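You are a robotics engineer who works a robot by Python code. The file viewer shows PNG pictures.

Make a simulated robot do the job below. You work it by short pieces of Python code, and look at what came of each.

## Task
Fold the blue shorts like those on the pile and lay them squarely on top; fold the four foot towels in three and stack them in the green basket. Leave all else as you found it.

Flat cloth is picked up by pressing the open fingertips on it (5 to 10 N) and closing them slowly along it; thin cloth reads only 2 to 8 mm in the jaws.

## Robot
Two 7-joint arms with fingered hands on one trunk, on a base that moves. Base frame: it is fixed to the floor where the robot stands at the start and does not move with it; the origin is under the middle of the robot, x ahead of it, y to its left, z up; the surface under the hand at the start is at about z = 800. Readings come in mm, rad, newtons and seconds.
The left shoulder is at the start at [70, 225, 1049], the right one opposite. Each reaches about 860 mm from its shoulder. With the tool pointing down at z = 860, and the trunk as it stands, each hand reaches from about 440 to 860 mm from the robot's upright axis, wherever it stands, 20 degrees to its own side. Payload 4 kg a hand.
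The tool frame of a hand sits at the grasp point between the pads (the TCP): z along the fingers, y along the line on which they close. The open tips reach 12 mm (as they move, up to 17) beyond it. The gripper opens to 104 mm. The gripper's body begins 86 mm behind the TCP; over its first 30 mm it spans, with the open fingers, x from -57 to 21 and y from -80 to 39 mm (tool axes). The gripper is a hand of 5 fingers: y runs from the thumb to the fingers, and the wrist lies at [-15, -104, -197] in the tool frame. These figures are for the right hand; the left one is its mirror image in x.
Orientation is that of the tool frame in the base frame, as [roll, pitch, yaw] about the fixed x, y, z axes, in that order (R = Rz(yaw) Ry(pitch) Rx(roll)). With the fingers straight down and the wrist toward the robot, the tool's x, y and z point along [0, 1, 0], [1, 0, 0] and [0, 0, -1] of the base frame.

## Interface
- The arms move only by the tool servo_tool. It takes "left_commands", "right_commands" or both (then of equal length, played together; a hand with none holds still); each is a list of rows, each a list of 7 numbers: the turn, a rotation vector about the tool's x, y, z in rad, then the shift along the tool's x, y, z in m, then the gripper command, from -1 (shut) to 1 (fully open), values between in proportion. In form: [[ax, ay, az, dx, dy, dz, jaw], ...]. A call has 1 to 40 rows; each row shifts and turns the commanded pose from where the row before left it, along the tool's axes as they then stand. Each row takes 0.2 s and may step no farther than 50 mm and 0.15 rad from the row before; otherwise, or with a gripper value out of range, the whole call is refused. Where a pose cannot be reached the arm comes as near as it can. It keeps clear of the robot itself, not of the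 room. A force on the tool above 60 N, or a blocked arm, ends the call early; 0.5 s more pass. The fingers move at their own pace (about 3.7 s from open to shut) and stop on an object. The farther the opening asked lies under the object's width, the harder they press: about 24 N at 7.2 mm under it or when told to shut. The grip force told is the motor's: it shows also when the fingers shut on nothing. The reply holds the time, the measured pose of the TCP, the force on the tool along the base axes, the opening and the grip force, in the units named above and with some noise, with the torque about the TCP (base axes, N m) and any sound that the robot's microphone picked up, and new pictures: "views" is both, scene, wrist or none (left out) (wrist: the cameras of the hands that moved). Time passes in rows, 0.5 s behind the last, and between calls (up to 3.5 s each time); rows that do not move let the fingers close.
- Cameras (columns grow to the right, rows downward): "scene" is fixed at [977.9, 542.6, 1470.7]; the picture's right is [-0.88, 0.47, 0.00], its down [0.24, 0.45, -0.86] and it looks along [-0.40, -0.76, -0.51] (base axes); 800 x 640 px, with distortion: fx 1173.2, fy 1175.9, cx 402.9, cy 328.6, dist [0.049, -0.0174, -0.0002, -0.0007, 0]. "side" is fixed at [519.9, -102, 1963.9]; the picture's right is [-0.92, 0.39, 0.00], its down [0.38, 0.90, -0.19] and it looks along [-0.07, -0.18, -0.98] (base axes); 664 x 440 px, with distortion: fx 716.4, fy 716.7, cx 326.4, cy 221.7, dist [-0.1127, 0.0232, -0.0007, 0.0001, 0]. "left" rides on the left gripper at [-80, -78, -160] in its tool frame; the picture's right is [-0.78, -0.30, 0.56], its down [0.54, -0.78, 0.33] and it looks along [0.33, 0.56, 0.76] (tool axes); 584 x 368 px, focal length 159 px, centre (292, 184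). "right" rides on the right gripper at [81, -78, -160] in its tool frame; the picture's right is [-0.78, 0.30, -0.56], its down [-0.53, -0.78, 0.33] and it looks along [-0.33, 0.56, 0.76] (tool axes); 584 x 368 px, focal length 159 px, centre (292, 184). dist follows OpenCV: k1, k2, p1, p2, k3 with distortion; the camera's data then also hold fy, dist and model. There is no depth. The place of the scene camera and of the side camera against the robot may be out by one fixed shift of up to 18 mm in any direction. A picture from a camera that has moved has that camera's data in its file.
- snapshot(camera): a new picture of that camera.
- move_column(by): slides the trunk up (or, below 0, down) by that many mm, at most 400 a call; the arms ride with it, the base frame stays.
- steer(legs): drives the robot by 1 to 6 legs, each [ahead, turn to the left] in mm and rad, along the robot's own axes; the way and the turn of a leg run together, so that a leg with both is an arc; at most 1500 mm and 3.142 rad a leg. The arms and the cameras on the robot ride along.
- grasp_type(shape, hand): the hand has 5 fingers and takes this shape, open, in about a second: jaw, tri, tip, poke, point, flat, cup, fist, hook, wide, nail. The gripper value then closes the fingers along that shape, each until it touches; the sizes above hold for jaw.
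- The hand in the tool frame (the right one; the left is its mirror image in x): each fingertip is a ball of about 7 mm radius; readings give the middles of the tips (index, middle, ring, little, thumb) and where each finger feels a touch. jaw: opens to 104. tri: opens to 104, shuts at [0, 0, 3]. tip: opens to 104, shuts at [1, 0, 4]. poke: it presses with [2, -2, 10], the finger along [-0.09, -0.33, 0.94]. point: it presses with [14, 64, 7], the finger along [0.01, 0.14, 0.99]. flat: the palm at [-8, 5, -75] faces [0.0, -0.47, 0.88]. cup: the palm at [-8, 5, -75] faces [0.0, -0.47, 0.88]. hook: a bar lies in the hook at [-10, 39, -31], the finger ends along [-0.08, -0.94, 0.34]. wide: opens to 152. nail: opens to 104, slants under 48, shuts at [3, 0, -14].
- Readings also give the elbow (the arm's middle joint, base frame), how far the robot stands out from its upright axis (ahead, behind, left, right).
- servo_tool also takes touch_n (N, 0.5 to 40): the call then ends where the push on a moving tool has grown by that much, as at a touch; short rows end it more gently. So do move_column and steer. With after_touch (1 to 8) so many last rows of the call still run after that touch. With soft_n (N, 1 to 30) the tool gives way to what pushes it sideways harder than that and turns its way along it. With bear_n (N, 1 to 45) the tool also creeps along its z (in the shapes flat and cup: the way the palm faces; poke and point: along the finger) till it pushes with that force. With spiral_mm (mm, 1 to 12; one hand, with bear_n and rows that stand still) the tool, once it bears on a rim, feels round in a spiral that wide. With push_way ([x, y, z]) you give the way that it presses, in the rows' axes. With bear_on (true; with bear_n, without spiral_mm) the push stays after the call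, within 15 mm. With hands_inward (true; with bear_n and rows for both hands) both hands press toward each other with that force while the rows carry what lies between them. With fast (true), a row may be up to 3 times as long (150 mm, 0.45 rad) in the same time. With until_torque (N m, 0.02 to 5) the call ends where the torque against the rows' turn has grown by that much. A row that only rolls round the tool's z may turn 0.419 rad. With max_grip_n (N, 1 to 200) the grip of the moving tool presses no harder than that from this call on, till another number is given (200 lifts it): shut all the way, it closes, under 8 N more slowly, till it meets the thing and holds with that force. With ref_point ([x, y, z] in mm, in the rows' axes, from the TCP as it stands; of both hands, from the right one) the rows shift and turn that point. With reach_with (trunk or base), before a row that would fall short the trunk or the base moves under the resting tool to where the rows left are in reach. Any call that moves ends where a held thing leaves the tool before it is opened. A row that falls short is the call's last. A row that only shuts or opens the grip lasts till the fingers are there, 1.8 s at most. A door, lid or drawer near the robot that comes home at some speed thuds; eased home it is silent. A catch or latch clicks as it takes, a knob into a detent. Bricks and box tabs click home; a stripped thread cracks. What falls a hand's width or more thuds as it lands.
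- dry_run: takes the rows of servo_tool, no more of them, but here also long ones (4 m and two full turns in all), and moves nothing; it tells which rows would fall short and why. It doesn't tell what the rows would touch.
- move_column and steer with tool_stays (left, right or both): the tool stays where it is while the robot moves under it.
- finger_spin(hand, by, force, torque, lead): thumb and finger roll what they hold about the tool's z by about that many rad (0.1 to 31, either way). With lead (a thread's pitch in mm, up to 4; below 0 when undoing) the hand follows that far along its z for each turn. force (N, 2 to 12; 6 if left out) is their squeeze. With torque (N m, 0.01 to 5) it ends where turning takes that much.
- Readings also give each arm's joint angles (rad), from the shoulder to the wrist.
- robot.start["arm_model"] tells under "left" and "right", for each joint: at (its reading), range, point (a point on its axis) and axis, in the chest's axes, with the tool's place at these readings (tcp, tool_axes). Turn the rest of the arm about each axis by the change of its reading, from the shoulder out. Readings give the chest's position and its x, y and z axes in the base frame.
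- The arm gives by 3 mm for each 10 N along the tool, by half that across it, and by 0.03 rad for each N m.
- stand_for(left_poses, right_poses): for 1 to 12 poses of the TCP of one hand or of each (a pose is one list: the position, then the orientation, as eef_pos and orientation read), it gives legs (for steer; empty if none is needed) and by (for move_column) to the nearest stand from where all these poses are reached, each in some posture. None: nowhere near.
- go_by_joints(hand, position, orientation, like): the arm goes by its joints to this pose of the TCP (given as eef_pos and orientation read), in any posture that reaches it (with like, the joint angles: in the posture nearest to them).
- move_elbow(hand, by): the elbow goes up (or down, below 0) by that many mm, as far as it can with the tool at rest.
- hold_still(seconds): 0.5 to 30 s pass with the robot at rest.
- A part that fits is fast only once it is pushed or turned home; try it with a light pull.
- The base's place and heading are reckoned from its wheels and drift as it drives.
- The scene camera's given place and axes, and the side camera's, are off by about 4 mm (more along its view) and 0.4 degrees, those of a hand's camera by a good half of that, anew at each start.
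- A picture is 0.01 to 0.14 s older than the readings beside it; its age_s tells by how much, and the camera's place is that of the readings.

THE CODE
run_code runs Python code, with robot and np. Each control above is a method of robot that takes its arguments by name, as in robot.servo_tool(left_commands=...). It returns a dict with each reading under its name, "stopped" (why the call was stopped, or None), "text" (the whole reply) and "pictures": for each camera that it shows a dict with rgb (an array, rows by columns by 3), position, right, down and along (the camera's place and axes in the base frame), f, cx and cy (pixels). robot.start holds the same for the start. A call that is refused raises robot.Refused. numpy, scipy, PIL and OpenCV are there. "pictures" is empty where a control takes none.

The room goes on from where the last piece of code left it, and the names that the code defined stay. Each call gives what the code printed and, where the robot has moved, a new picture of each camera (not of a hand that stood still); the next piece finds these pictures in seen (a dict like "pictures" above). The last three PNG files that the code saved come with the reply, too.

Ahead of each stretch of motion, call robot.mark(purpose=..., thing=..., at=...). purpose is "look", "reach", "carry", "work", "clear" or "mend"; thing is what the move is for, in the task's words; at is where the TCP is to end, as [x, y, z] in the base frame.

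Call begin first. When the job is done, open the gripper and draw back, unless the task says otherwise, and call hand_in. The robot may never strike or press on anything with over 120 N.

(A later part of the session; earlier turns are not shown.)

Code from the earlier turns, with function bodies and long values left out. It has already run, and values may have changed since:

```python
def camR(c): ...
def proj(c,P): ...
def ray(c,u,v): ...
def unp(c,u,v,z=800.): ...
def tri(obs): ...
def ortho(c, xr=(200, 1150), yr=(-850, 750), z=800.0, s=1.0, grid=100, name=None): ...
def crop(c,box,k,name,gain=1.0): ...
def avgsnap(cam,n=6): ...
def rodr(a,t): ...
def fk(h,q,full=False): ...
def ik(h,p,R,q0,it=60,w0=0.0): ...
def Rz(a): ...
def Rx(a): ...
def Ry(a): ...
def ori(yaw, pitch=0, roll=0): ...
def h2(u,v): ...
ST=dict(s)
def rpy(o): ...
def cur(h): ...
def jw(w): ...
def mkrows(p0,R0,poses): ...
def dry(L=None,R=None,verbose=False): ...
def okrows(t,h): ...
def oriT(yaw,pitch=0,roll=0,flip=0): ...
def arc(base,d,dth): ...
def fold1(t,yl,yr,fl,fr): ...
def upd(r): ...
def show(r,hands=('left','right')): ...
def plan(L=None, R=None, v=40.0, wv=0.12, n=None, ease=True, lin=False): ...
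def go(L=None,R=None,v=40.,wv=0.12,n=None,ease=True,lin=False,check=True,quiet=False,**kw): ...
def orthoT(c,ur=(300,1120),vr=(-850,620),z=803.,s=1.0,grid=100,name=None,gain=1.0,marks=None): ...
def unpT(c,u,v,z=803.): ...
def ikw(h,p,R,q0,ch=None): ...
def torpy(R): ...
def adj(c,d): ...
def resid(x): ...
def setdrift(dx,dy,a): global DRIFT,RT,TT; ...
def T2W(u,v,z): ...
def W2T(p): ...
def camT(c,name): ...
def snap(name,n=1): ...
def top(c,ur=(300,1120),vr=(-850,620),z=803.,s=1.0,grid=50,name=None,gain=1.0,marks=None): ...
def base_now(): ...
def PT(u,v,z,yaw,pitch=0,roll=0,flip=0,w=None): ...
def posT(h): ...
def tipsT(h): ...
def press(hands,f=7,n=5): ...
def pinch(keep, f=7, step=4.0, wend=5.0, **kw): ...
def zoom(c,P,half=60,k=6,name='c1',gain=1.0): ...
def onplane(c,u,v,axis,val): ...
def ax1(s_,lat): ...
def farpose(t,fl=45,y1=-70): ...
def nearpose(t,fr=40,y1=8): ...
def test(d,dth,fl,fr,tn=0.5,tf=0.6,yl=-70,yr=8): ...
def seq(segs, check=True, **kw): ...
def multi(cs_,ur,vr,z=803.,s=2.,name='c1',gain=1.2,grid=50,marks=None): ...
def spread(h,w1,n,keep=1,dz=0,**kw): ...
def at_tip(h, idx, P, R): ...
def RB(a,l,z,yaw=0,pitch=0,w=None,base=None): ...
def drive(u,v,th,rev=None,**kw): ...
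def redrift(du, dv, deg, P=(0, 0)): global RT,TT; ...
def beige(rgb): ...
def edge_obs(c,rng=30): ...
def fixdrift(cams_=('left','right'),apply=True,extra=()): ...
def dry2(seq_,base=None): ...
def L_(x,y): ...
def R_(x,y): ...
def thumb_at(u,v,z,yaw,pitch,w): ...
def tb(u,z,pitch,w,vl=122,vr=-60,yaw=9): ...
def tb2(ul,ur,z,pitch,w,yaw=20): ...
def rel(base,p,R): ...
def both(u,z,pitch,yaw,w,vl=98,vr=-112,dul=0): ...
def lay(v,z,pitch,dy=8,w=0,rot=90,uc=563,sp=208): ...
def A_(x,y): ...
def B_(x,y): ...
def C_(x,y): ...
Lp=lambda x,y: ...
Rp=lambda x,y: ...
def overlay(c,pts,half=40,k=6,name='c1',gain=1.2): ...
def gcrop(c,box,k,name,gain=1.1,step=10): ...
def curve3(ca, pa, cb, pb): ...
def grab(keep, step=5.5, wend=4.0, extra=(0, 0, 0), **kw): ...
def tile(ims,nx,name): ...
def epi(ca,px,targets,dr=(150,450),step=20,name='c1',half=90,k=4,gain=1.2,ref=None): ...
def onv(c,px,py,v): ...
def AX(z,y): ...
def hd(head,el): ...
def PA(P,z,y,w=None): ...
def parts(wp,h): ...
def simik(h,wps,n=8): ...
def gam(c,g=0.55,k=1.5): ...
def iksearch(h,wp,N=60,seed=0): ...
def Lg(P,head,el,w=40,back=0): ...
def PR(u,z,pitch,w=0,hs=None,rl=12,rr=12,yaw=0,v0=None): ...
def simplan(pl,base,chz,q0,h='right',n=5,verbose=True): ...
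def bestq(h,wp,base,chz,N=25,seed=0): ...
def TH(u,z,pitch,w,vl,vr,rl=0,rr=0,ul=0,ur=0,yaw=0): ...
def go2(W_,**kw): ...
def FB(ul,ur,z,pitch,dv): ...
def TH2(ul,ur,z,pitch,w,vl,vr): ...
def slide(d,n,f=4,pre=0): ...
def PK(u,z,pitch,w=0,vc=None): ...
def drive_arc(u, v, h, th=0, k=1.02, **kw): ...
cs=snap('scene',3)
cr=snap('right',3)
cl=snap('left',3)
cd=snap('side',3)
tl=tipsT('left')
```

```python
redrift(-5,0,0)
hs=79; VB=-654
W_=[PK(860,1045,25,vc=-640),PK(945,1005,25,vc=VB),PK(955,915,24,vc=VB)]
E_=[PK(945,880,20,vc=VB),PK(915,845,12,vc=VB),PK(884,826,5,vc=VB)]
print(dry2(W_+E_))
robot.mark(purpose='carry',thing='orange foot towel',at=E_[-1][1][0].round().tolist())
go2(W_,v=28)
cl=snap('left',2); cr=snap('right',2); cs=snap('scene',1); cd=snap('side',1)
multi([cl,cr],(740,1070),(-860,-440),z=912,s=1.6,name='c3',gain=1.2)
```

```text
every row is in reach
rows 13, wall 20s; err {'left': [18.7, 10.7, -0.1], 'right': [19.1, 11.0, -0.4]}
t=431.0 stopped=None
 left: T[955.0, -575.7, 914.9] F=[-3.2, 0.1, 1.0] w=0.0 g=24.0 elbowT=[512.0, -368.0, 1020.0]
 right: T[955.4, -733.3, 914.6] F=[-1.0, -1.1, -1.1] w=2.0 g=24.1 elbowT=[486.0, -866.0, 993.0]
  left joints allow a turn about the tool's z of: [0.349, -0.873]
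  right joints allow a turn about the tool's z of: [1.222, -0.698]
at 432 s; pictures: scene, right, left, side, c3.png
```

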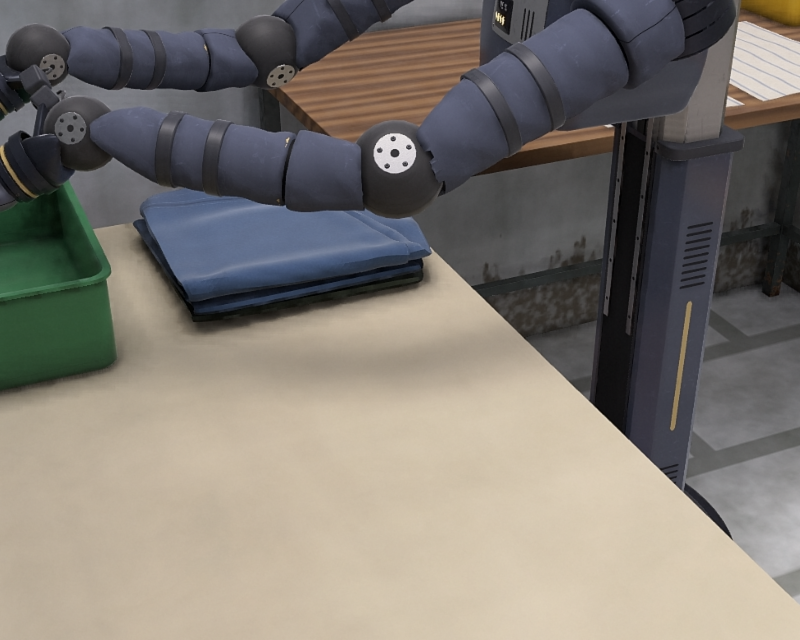

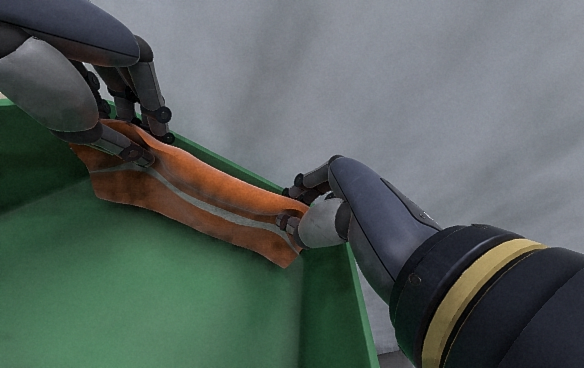

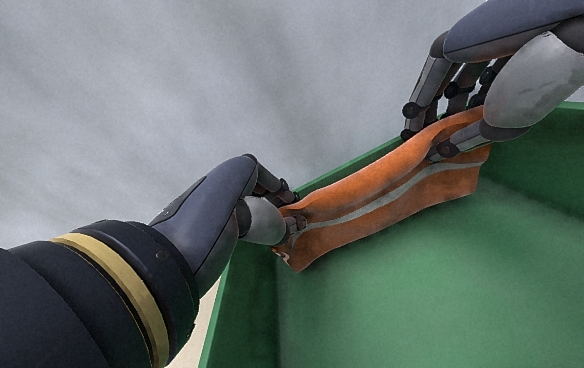

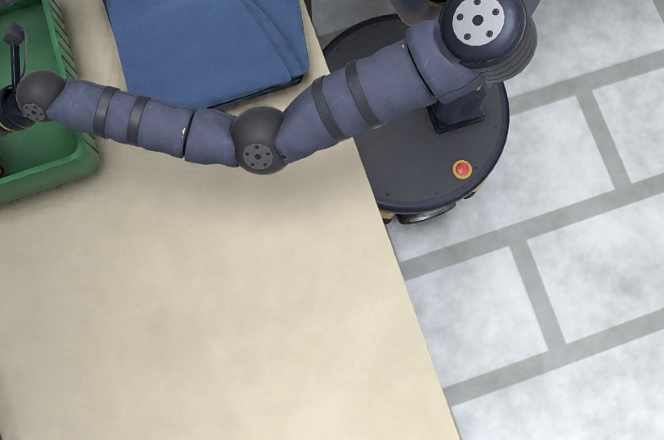

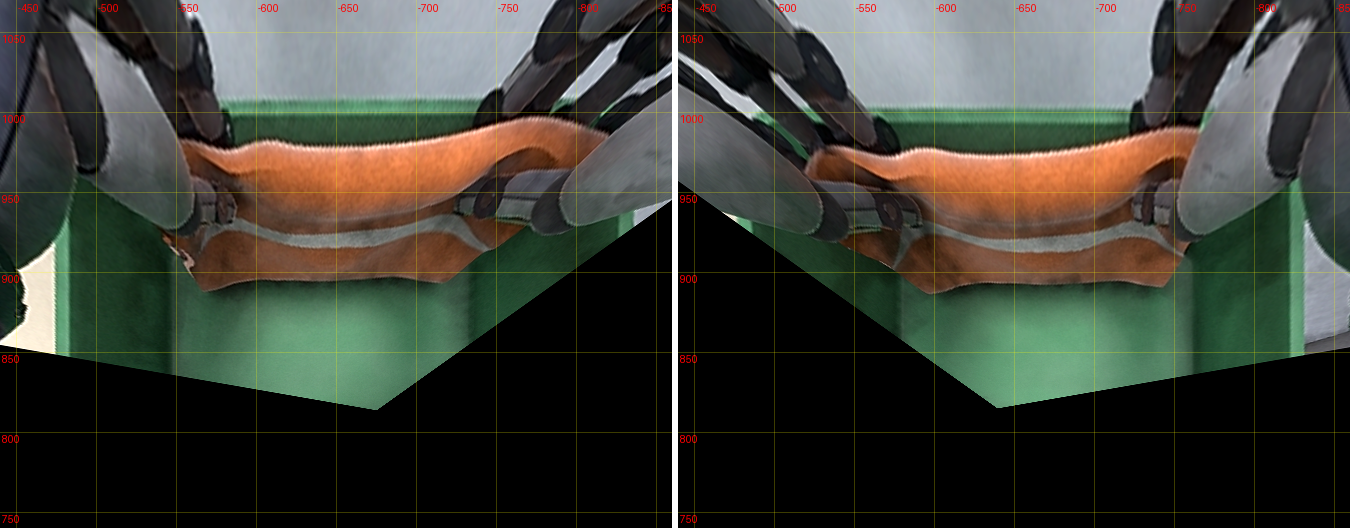

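```python
print(tri([(cl,297,272),(cr,97,198)]),tri([(cl,476,193),(cr,286,269)]))
print('floor edges',unp(cl,279,360,805),unp(cr,300,350,805))
```

```text
(array([ 937.29688336, -530.97400007,  824.53173839]), [array([0.4, 1.2]), array([ 1.2, -1.2])]) (array([ 942.34926454, -779.80543484,  828.57759688]), [array([0.5, 0.5]), array([ 0.2, -0.5])])
floor edges [ 861.25704303 -484.06537042  805.        ] [ 869.54392092 -822.6601108   805.        ]
at 432 s; pictures: none, as the robot has not moved
```

```python
E_=[PK(972,912,24,vc=VB),PK(960,897,21,vc=VB),PK(925,863,13,vc=VB),PK(886,828,5,vc=VB)]
go2(E_,v=12,touch_n=9)
cl=snap('left',2); cr=snap('right',2); cs=snap('scene',1)
multi([cl,cr],(780,1020),(-840,-470),z=818,s=2,name='c3',gain=1.4)
```

```text
rows 14, wall 42s; err {'left': [17.8, 10.9, 1.7], 'right': [17.8, 11.5, 2.4]}
t=437.6 stopped=None
 left: T[885.2, -575.4, 829.7] F=[-0.6, -0.8, 2.6] w=0.0 g=24.4 elbowT=[499.0, -359.0, 996.0]
 right: T[885.1, -732.8, 830.4] F=[-0.3, 0.0, 0.5] w=1.6 g=23.9 elbowT=[469.0, -875.0, 972.0]
  left joints allow a turn about the tool's z of: [0.873, -0.873]
  right joints allow a turn about the tool's z of: [1.047, -0.873]
at 438 s; pictures: scene, right, left, side, c3.png
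```

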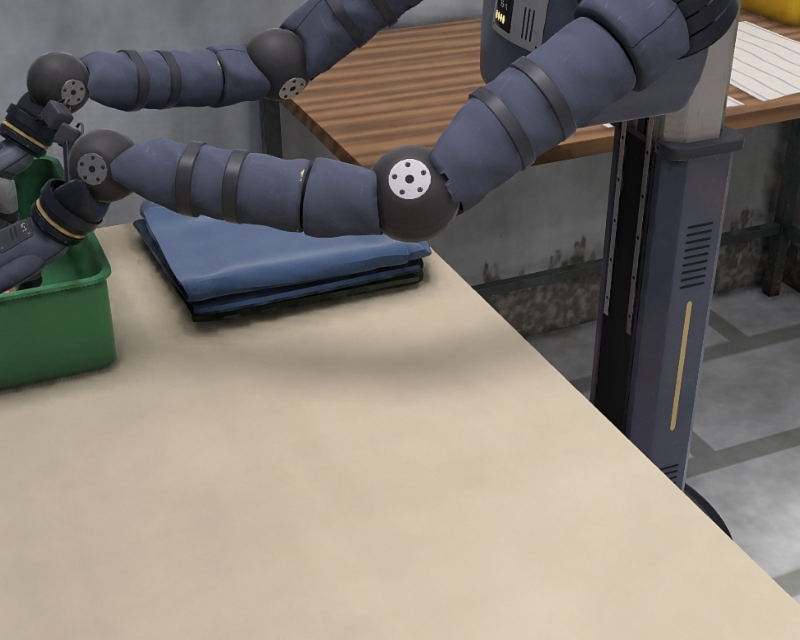

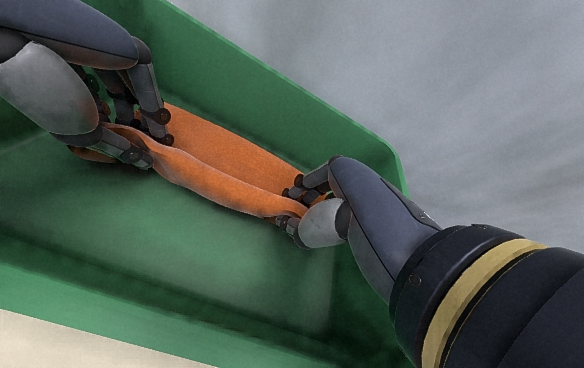

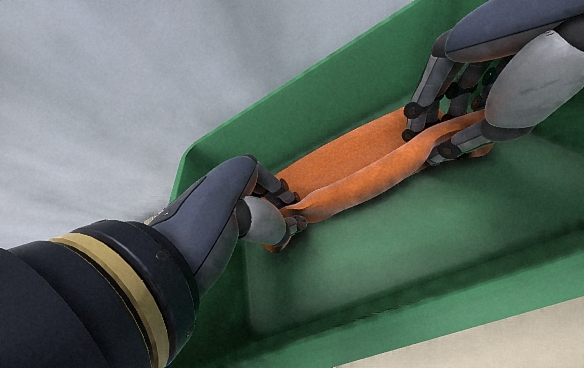

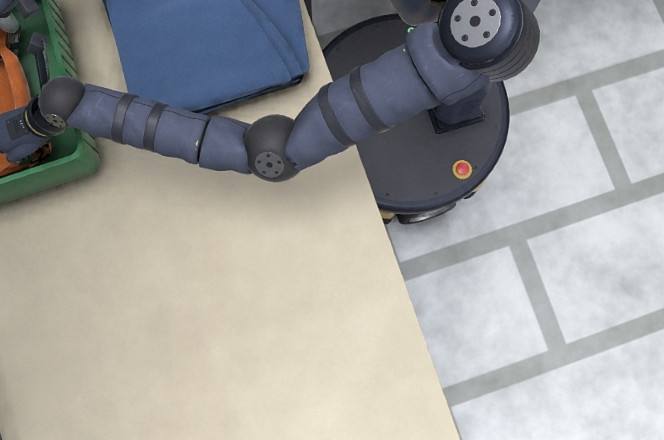

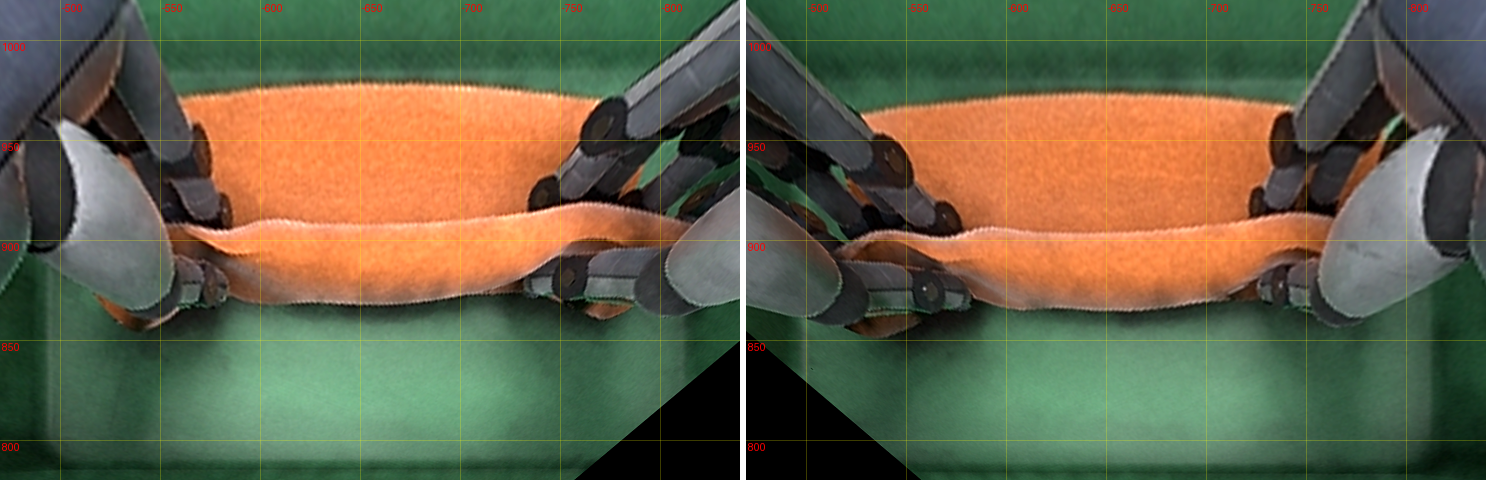

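```python
robot.mark(purpose='clear',thing='orange foot towel',at=T2W(860,-760,1020).round().tolist())
seq([(*PK(882,837,6,22,vc=VB),4),(*PK(877,841,5,64,vc=VB),8),(*PK(878,875,5,64,vc=VB),3),(*PK(880,945,8,60,vc=VB),3)])
cl=snap('left',2); cr=snap('right',2); cs=snap('scene',1)
multi([cl,cr],(780,1020),(-840,-470),z=820,s=2,name='c3',gain=1.4)
```

```text
wall 20s
t=441.7 stopped=None
 left: T[880.3, -575.3, 944.1] F=[-2.8, 0.0, 2.1] w=60.0 g=0.0 elbowT=[514.0, -340.0, 1028.0]
 right: T[879.1, -734.0, 943.6] F=[-1.0, -0.1, -1.2] w=60.0 g=0.1 elbowT=[481.0, -890.0, 997.0]
  left joints allow a turn about the tool's z of: [1.222, -1.047]
  right joints allow a turn about the tool's z of: [1.396, -1.222]
at 442 s; pictures: scene, right, left, side, c3.png
```

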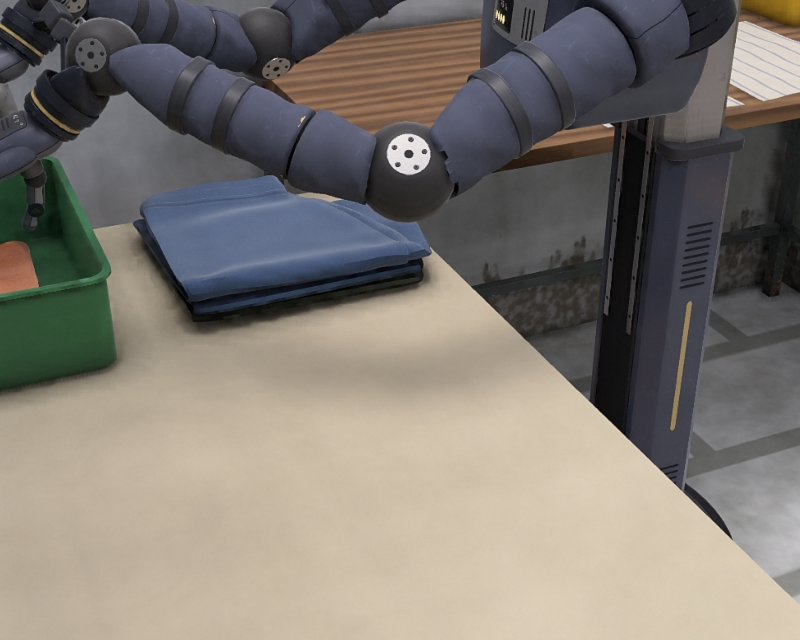

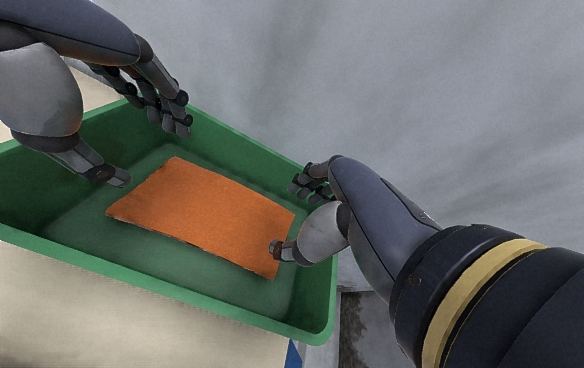

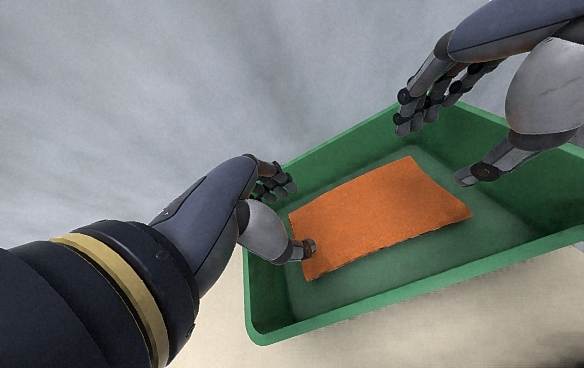

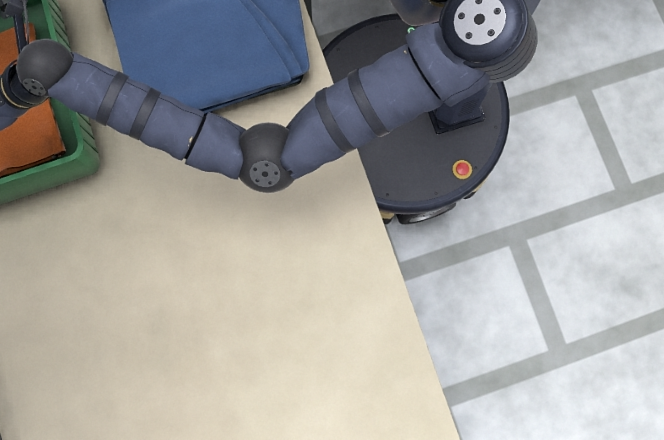

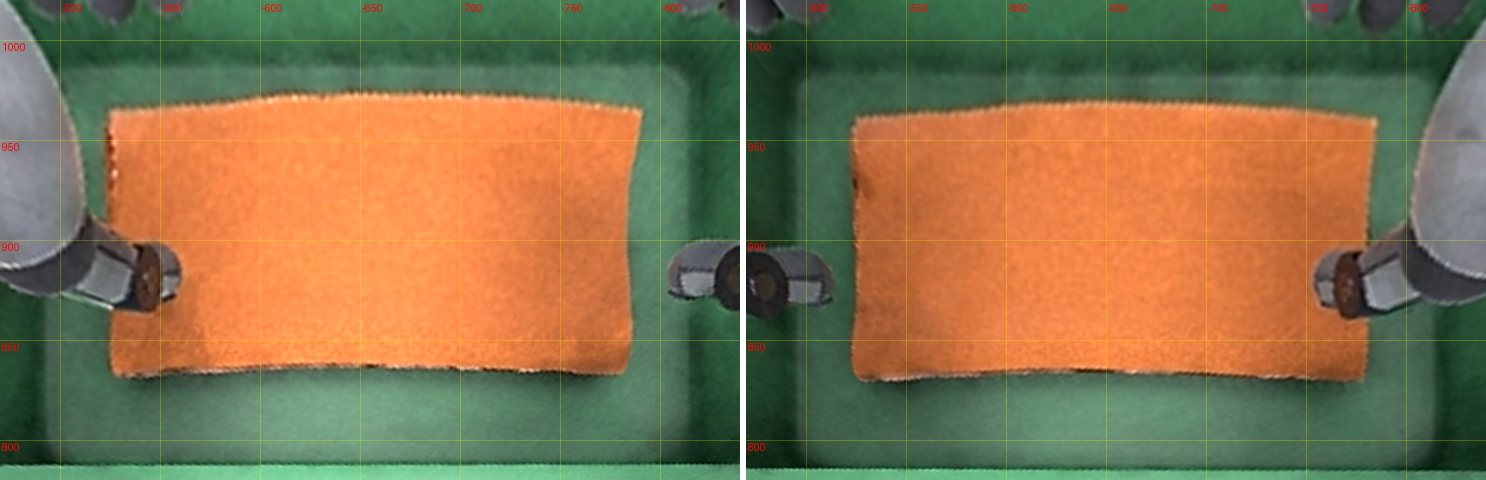

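```python
print([unp(cr,*p,z).round() for p in ((290,340),(303,365)) for z in (0,150)])
Lw=PT(700,-720,1120,-25,5,0,w=60); Rw=PT(600,-1120,1130,-10,0,0,w=60)
print(dry([PT(850,-590,1050,-5,8,-8,w=60),Lw],[PT(820,-830,1060,0,8,8,w=60),Rw]))
simik('right',[PT(820,-830,1060,0,8,8,w=60),Rw]); simik('left',[PT(850,-590,1050,-5,8,-8,w=60),Lw])
# the side table and the box as first seen
for z in (750,800,830,860): print(z,[unp(cs,*p,z).round() for p in ((372,178),(239,48),(370,150),(556,122),(323,108))])
```

```text
[array([  745., -1220.,     0.]), array([  750., -1149.,   150.]), array([  670., -1320.,     0.]), array([  684., -1235.,   150.])]
every row is in reach
[ 1.08  0.45 -0.41  1.49  0.64 -1.56  0.4 ] 0 0.0 elbow [ 473. -960. 1033.]
[ 0.82  1.11  0.11  1.7   1.04 -1.92  0.16] 0 0.0 elbow [  315. -1117.  1074.]
[ 1.28  0.13 -0.8   1.24  0.57 -1.42  0.71] 0 0.0 elbow [ 530. -344. 1078.]
[ 1.41 -0.08 -0.87  1.46  0.68 -1.74  0.71] 0 0.0 elbow [ 535. -416. 1118.]
750 [array([ 307., -954.,  750.]), array([  307., -1675.,   750.]), array([  267., -1062.,   750.]), array([  -74., -1055.,   750.]), array([  270., -1278.,   750.])]
800 [array([ 350., -844.,  800.]), array([  350., -1515.,   800.]), array([ 313., -945.,  800.]), array([  -4., -938.,  800.]), array([  316., -1146.,   800.])]
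830 [array([ 376., -779.,  830.]), array([  376., -1419.,   830.]), array([ 341., -875.,  830.]), array([  38., -868.,  830.]), array([  344., -1066.,   830.])]
860 [array([ 402., -713.,  860.]), array([  402., -1323.,   860.]), array([ 369., -804.,  860.]), array([  80., -798.,  860.]), array([ 371., -987.,  860.])]
at 442 s; pictures: scene, side
```

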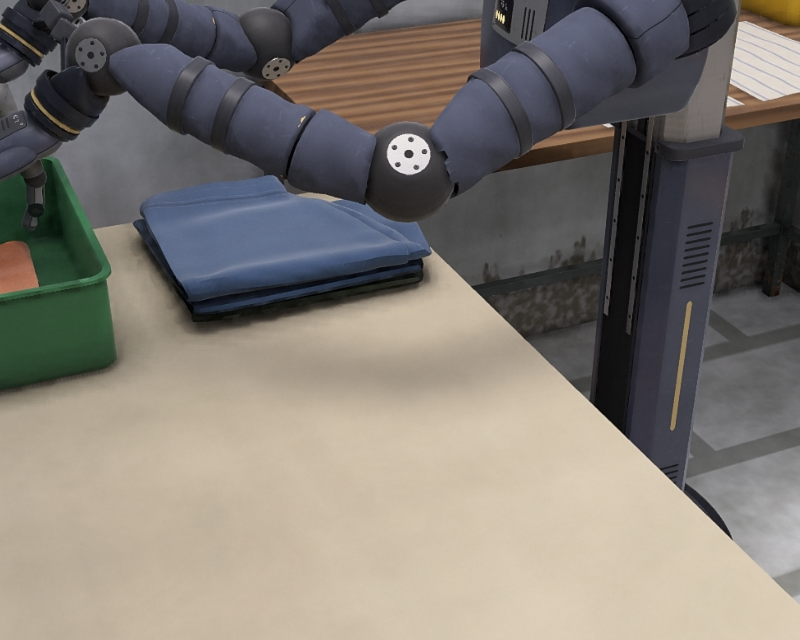

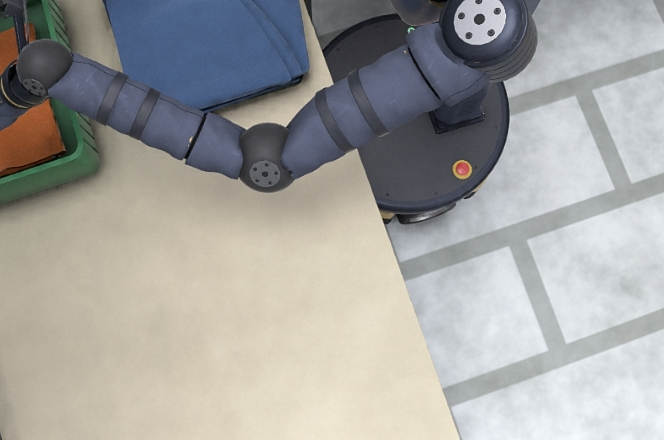

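```python
robot.mark(purpose='mend',thing='shoe box',at=Rw[0].round().tolist())
go(L=[PT(850,-590,1050,-5,8,-8,w=60),Lw],R=[PT(820,-830,1060,0,8,8,w=60),Rw])
cl=snap('left',4); cr=snap('right',4); cs=snap('scene',2)
crop(gam(cl,0.8,1.2),(0,0,584,368),2.4,'c1',1.0); crop(gam(cr,0.8,1.2),(0,0,584,368),2.4,'c2',1.0)
```

```text
rows 16, wall 5s; err {'left': [20.3, 10.6, -0.5], 'right': [19.6, 12.1, -0.9]}
t=445.4 stopped=None
 left: T[701.7, -720.7, 1119.5] F=[-2.0, 0.0, 0.8] w=60.0 g=0.0 elbowT=[540.0, -394.0, 1153.0]
 right: T[601.0, -1119.3, 1129.1] F=[0.0, -0.7, -0.1] w=60.0 g=0.0 elbowT=[267.0, -1139.0, 1115.0]
  left joints allow a turn about the tool's z of: [1.745, -1.222]
  right joints allow a turn about the tool's z of: [0.873, -1.396]
at 445 s; pictures: scene, right, left, side, c1.png, c2.png
```

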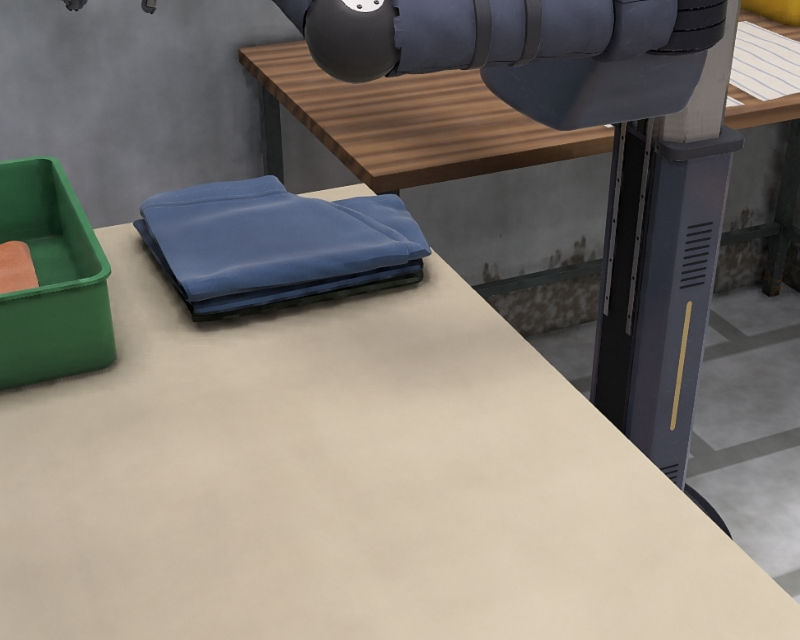

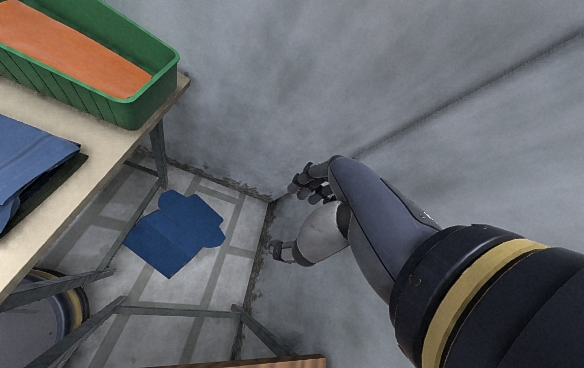

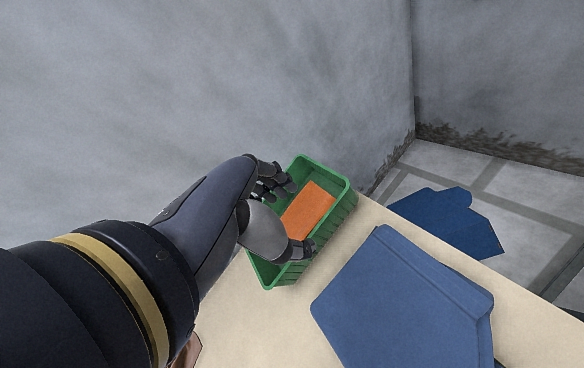

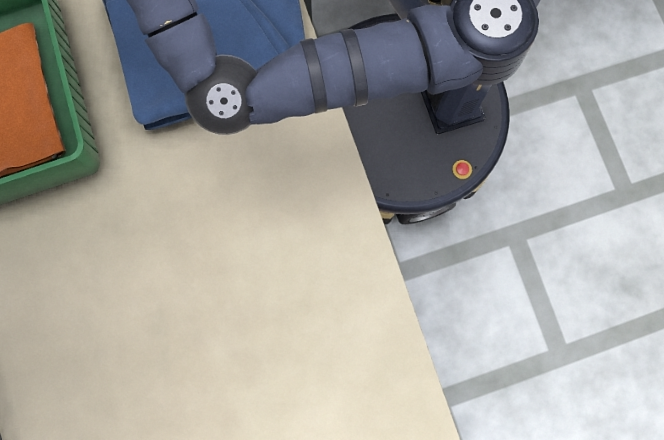

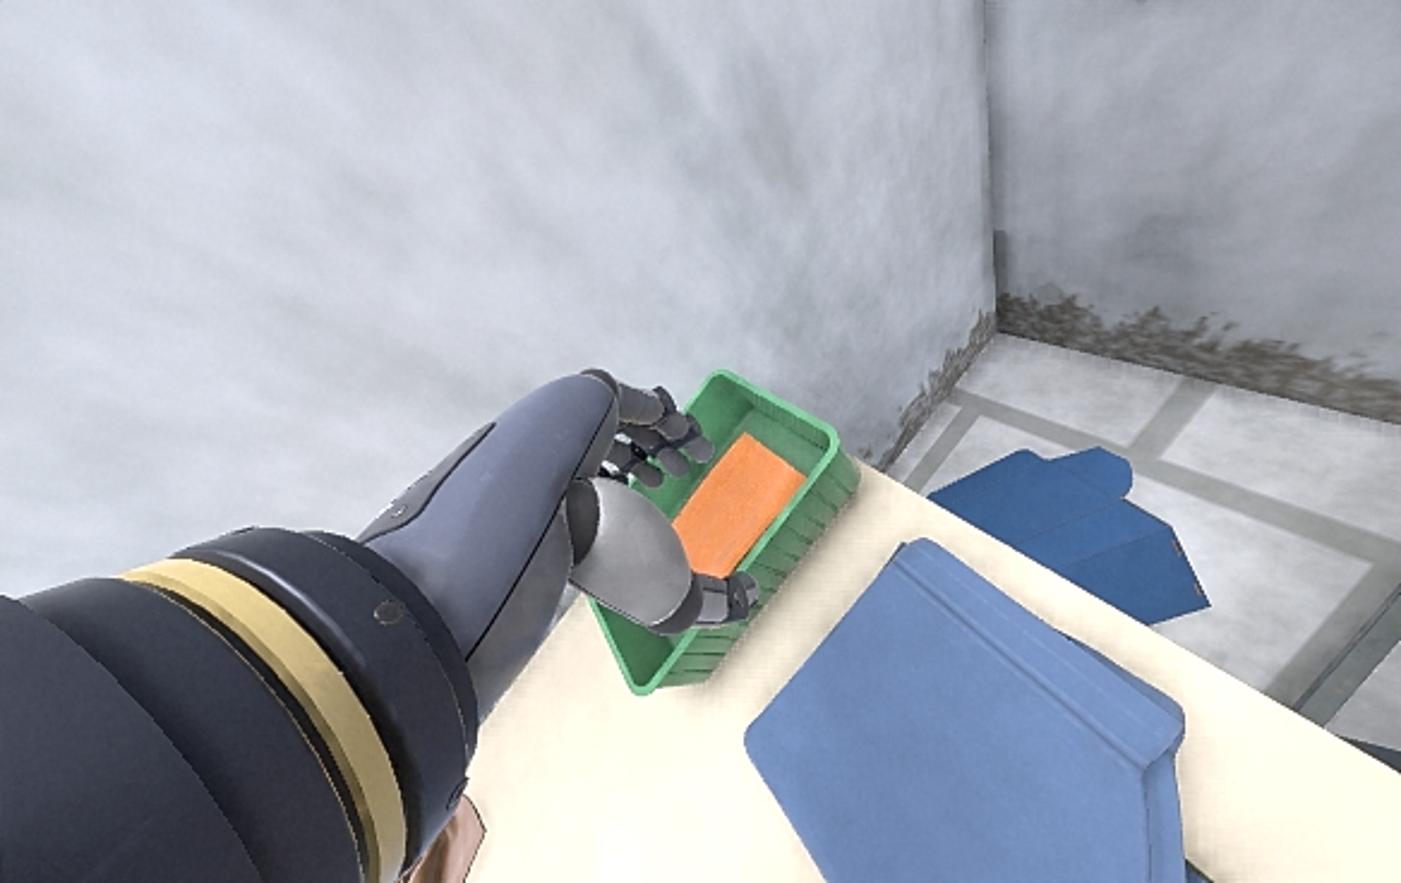

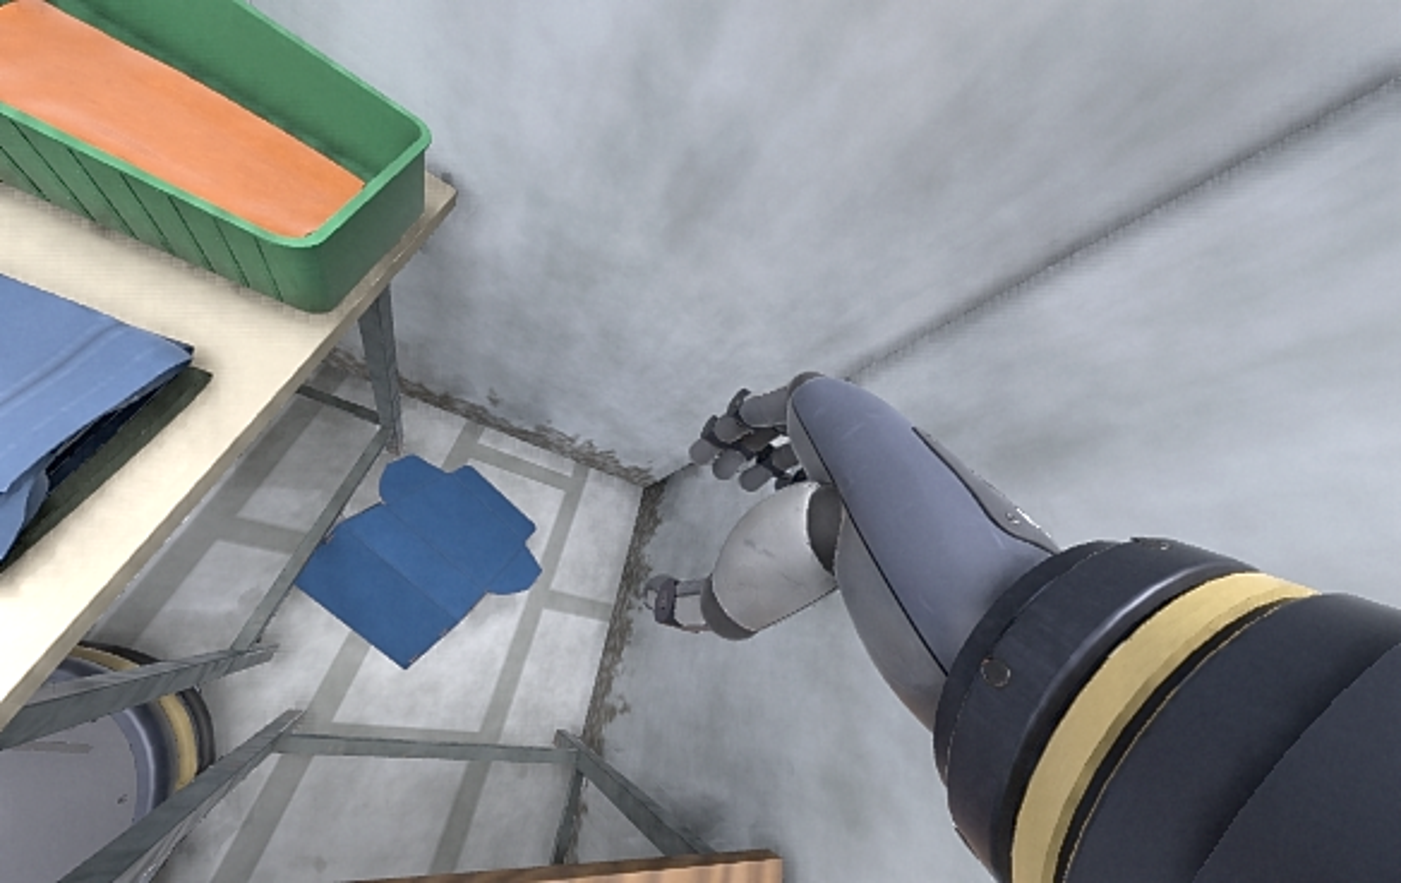

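```python
gcrop(gam(cr,0.7,2.0),(90,150,300,368),6,'c1',1.0); gcrop(gam(cl,0.7,1.8),(370,160,584,320),6,'c2',1.0)
multi([gam(cr,0.8,1.6),gam(cl,0.8,1.4)],(0,1150),(-1750,-550),z=0,s=0.62,name='c3',gain=1.0,grid=100)
```

```text
at 445 s; pictures: c1.png, c2.png, c3.png
```

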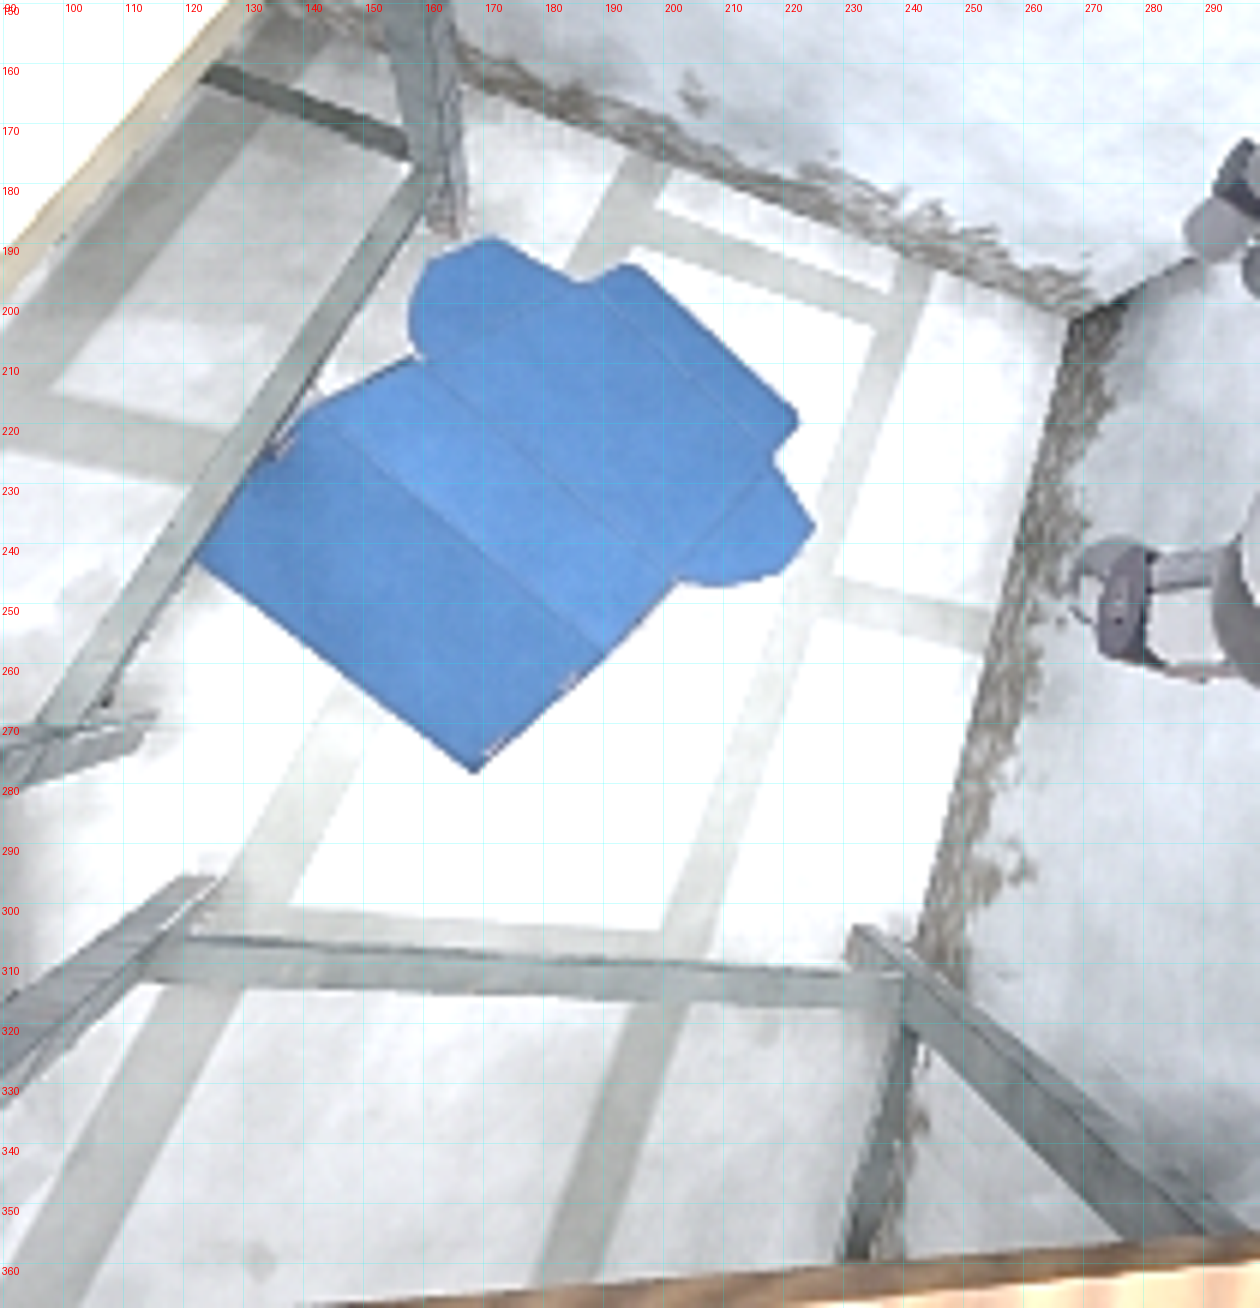

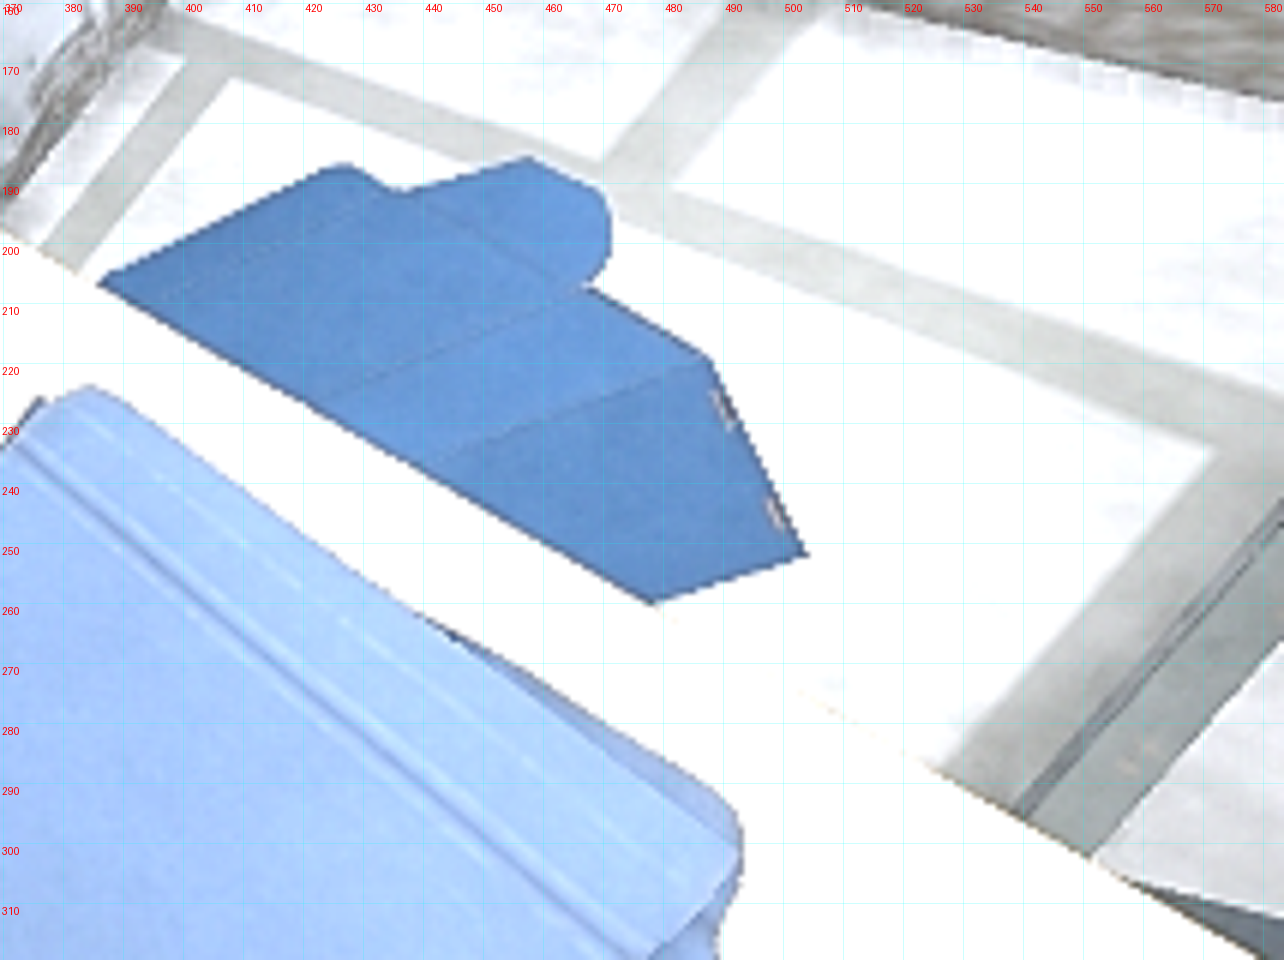

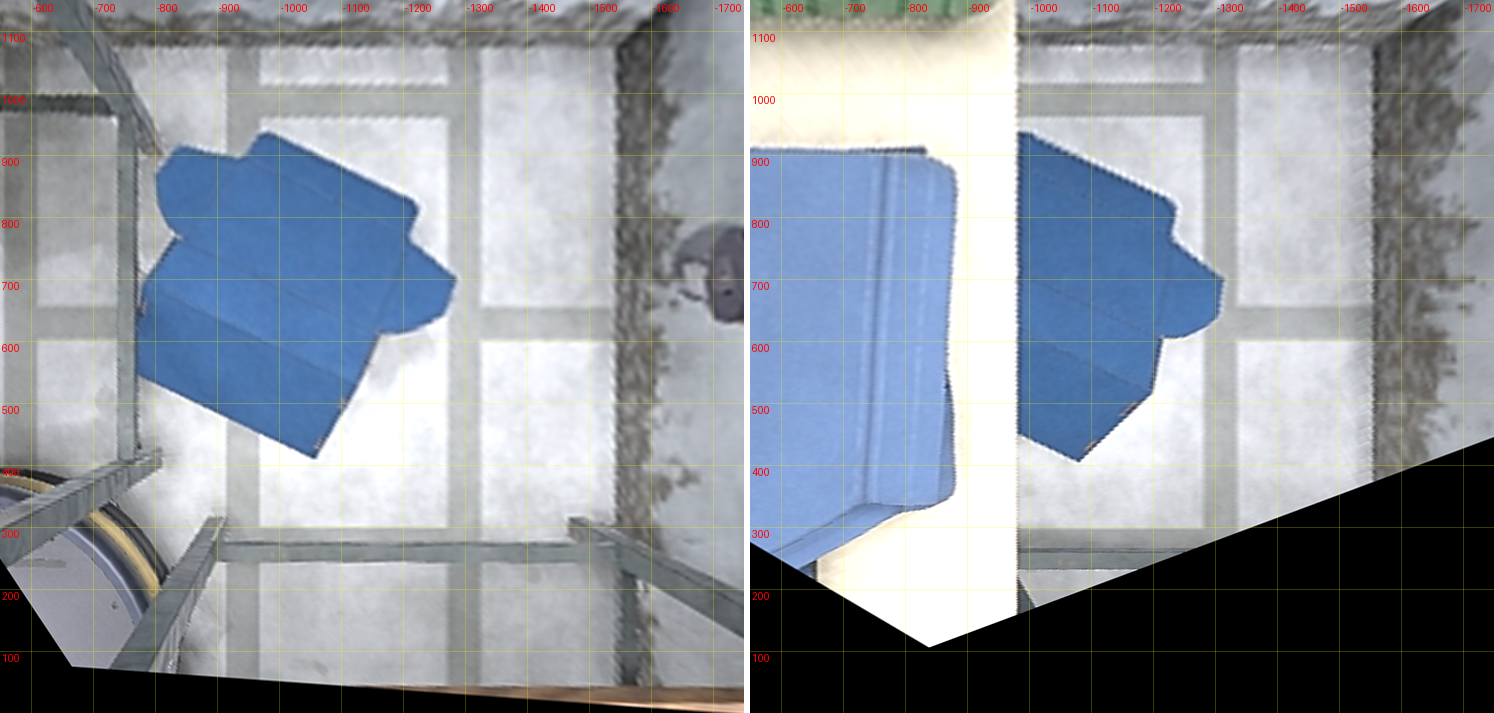

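```python
for nm,a,b in (('front corner',(168.3,278),(504,252)),('back bottom',(190.5,258.5),(488,219)),('hinge',(202,246),(467,207)),('flap',(225.5,237),(457,185.5)),('tab',(222.5,219),(427,186.5)),('notch',(218.3,226),(436,191.5))):
    print(nm,tri([(cr,*a),(cl,*b)]))
print('room corner',tri([(cr,267.5,202.5),(cl,415,138.5)]))
gcrop(gam(cr,0.7,1.6),(200,290,350,368),8,'c1',1.0); gcrop(gam(cs,0.8,1.3),(220,20,460,230),5,'c2',1.0); gcrop(gam(cr,0.7,1.8),(0,240,140,368),8,'c3',1.0)
crB,clB=cr,cl
```

```text
front corner (array([  422.81341466, -1052.27567518,   109.22646416]), [array([-0.1,  0.2]), array([-0.3, -0.2])])
back bottom (array([  531.19081982, -1103.40529517,   272.64667671]), [array([-0.,  0.]), array([-0.1, -0. ])])
hinge (array([  602.60376149, -1137.43666984,   211.32561179]), [array([ 0.2, -0.3]), array([0.4, 0.3])])
flap (array([  690.67403325, -1262.24106846,   114.44327863]), [array([ 0.1, -0.2]), array([0.3, 0.2])])
tab (array([  805.42180023, -1208.5774437 ,    73.3958177 ]), [array([ 0.1, -0.1]), array([0.1, 0.1])])
notch (array([  752.12462014, -1198.50736475,    79.55229622]), [array([ 0.1, -0.2]), array([0.3, 0.2])])
room corner (array([ 1055.80115878, -1518.12604056,    49.92496958]), [array([-0.,  0.]), array([-0., -0.])])
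at 445 s; pictures: c1.png, c2.png, c3.png
```

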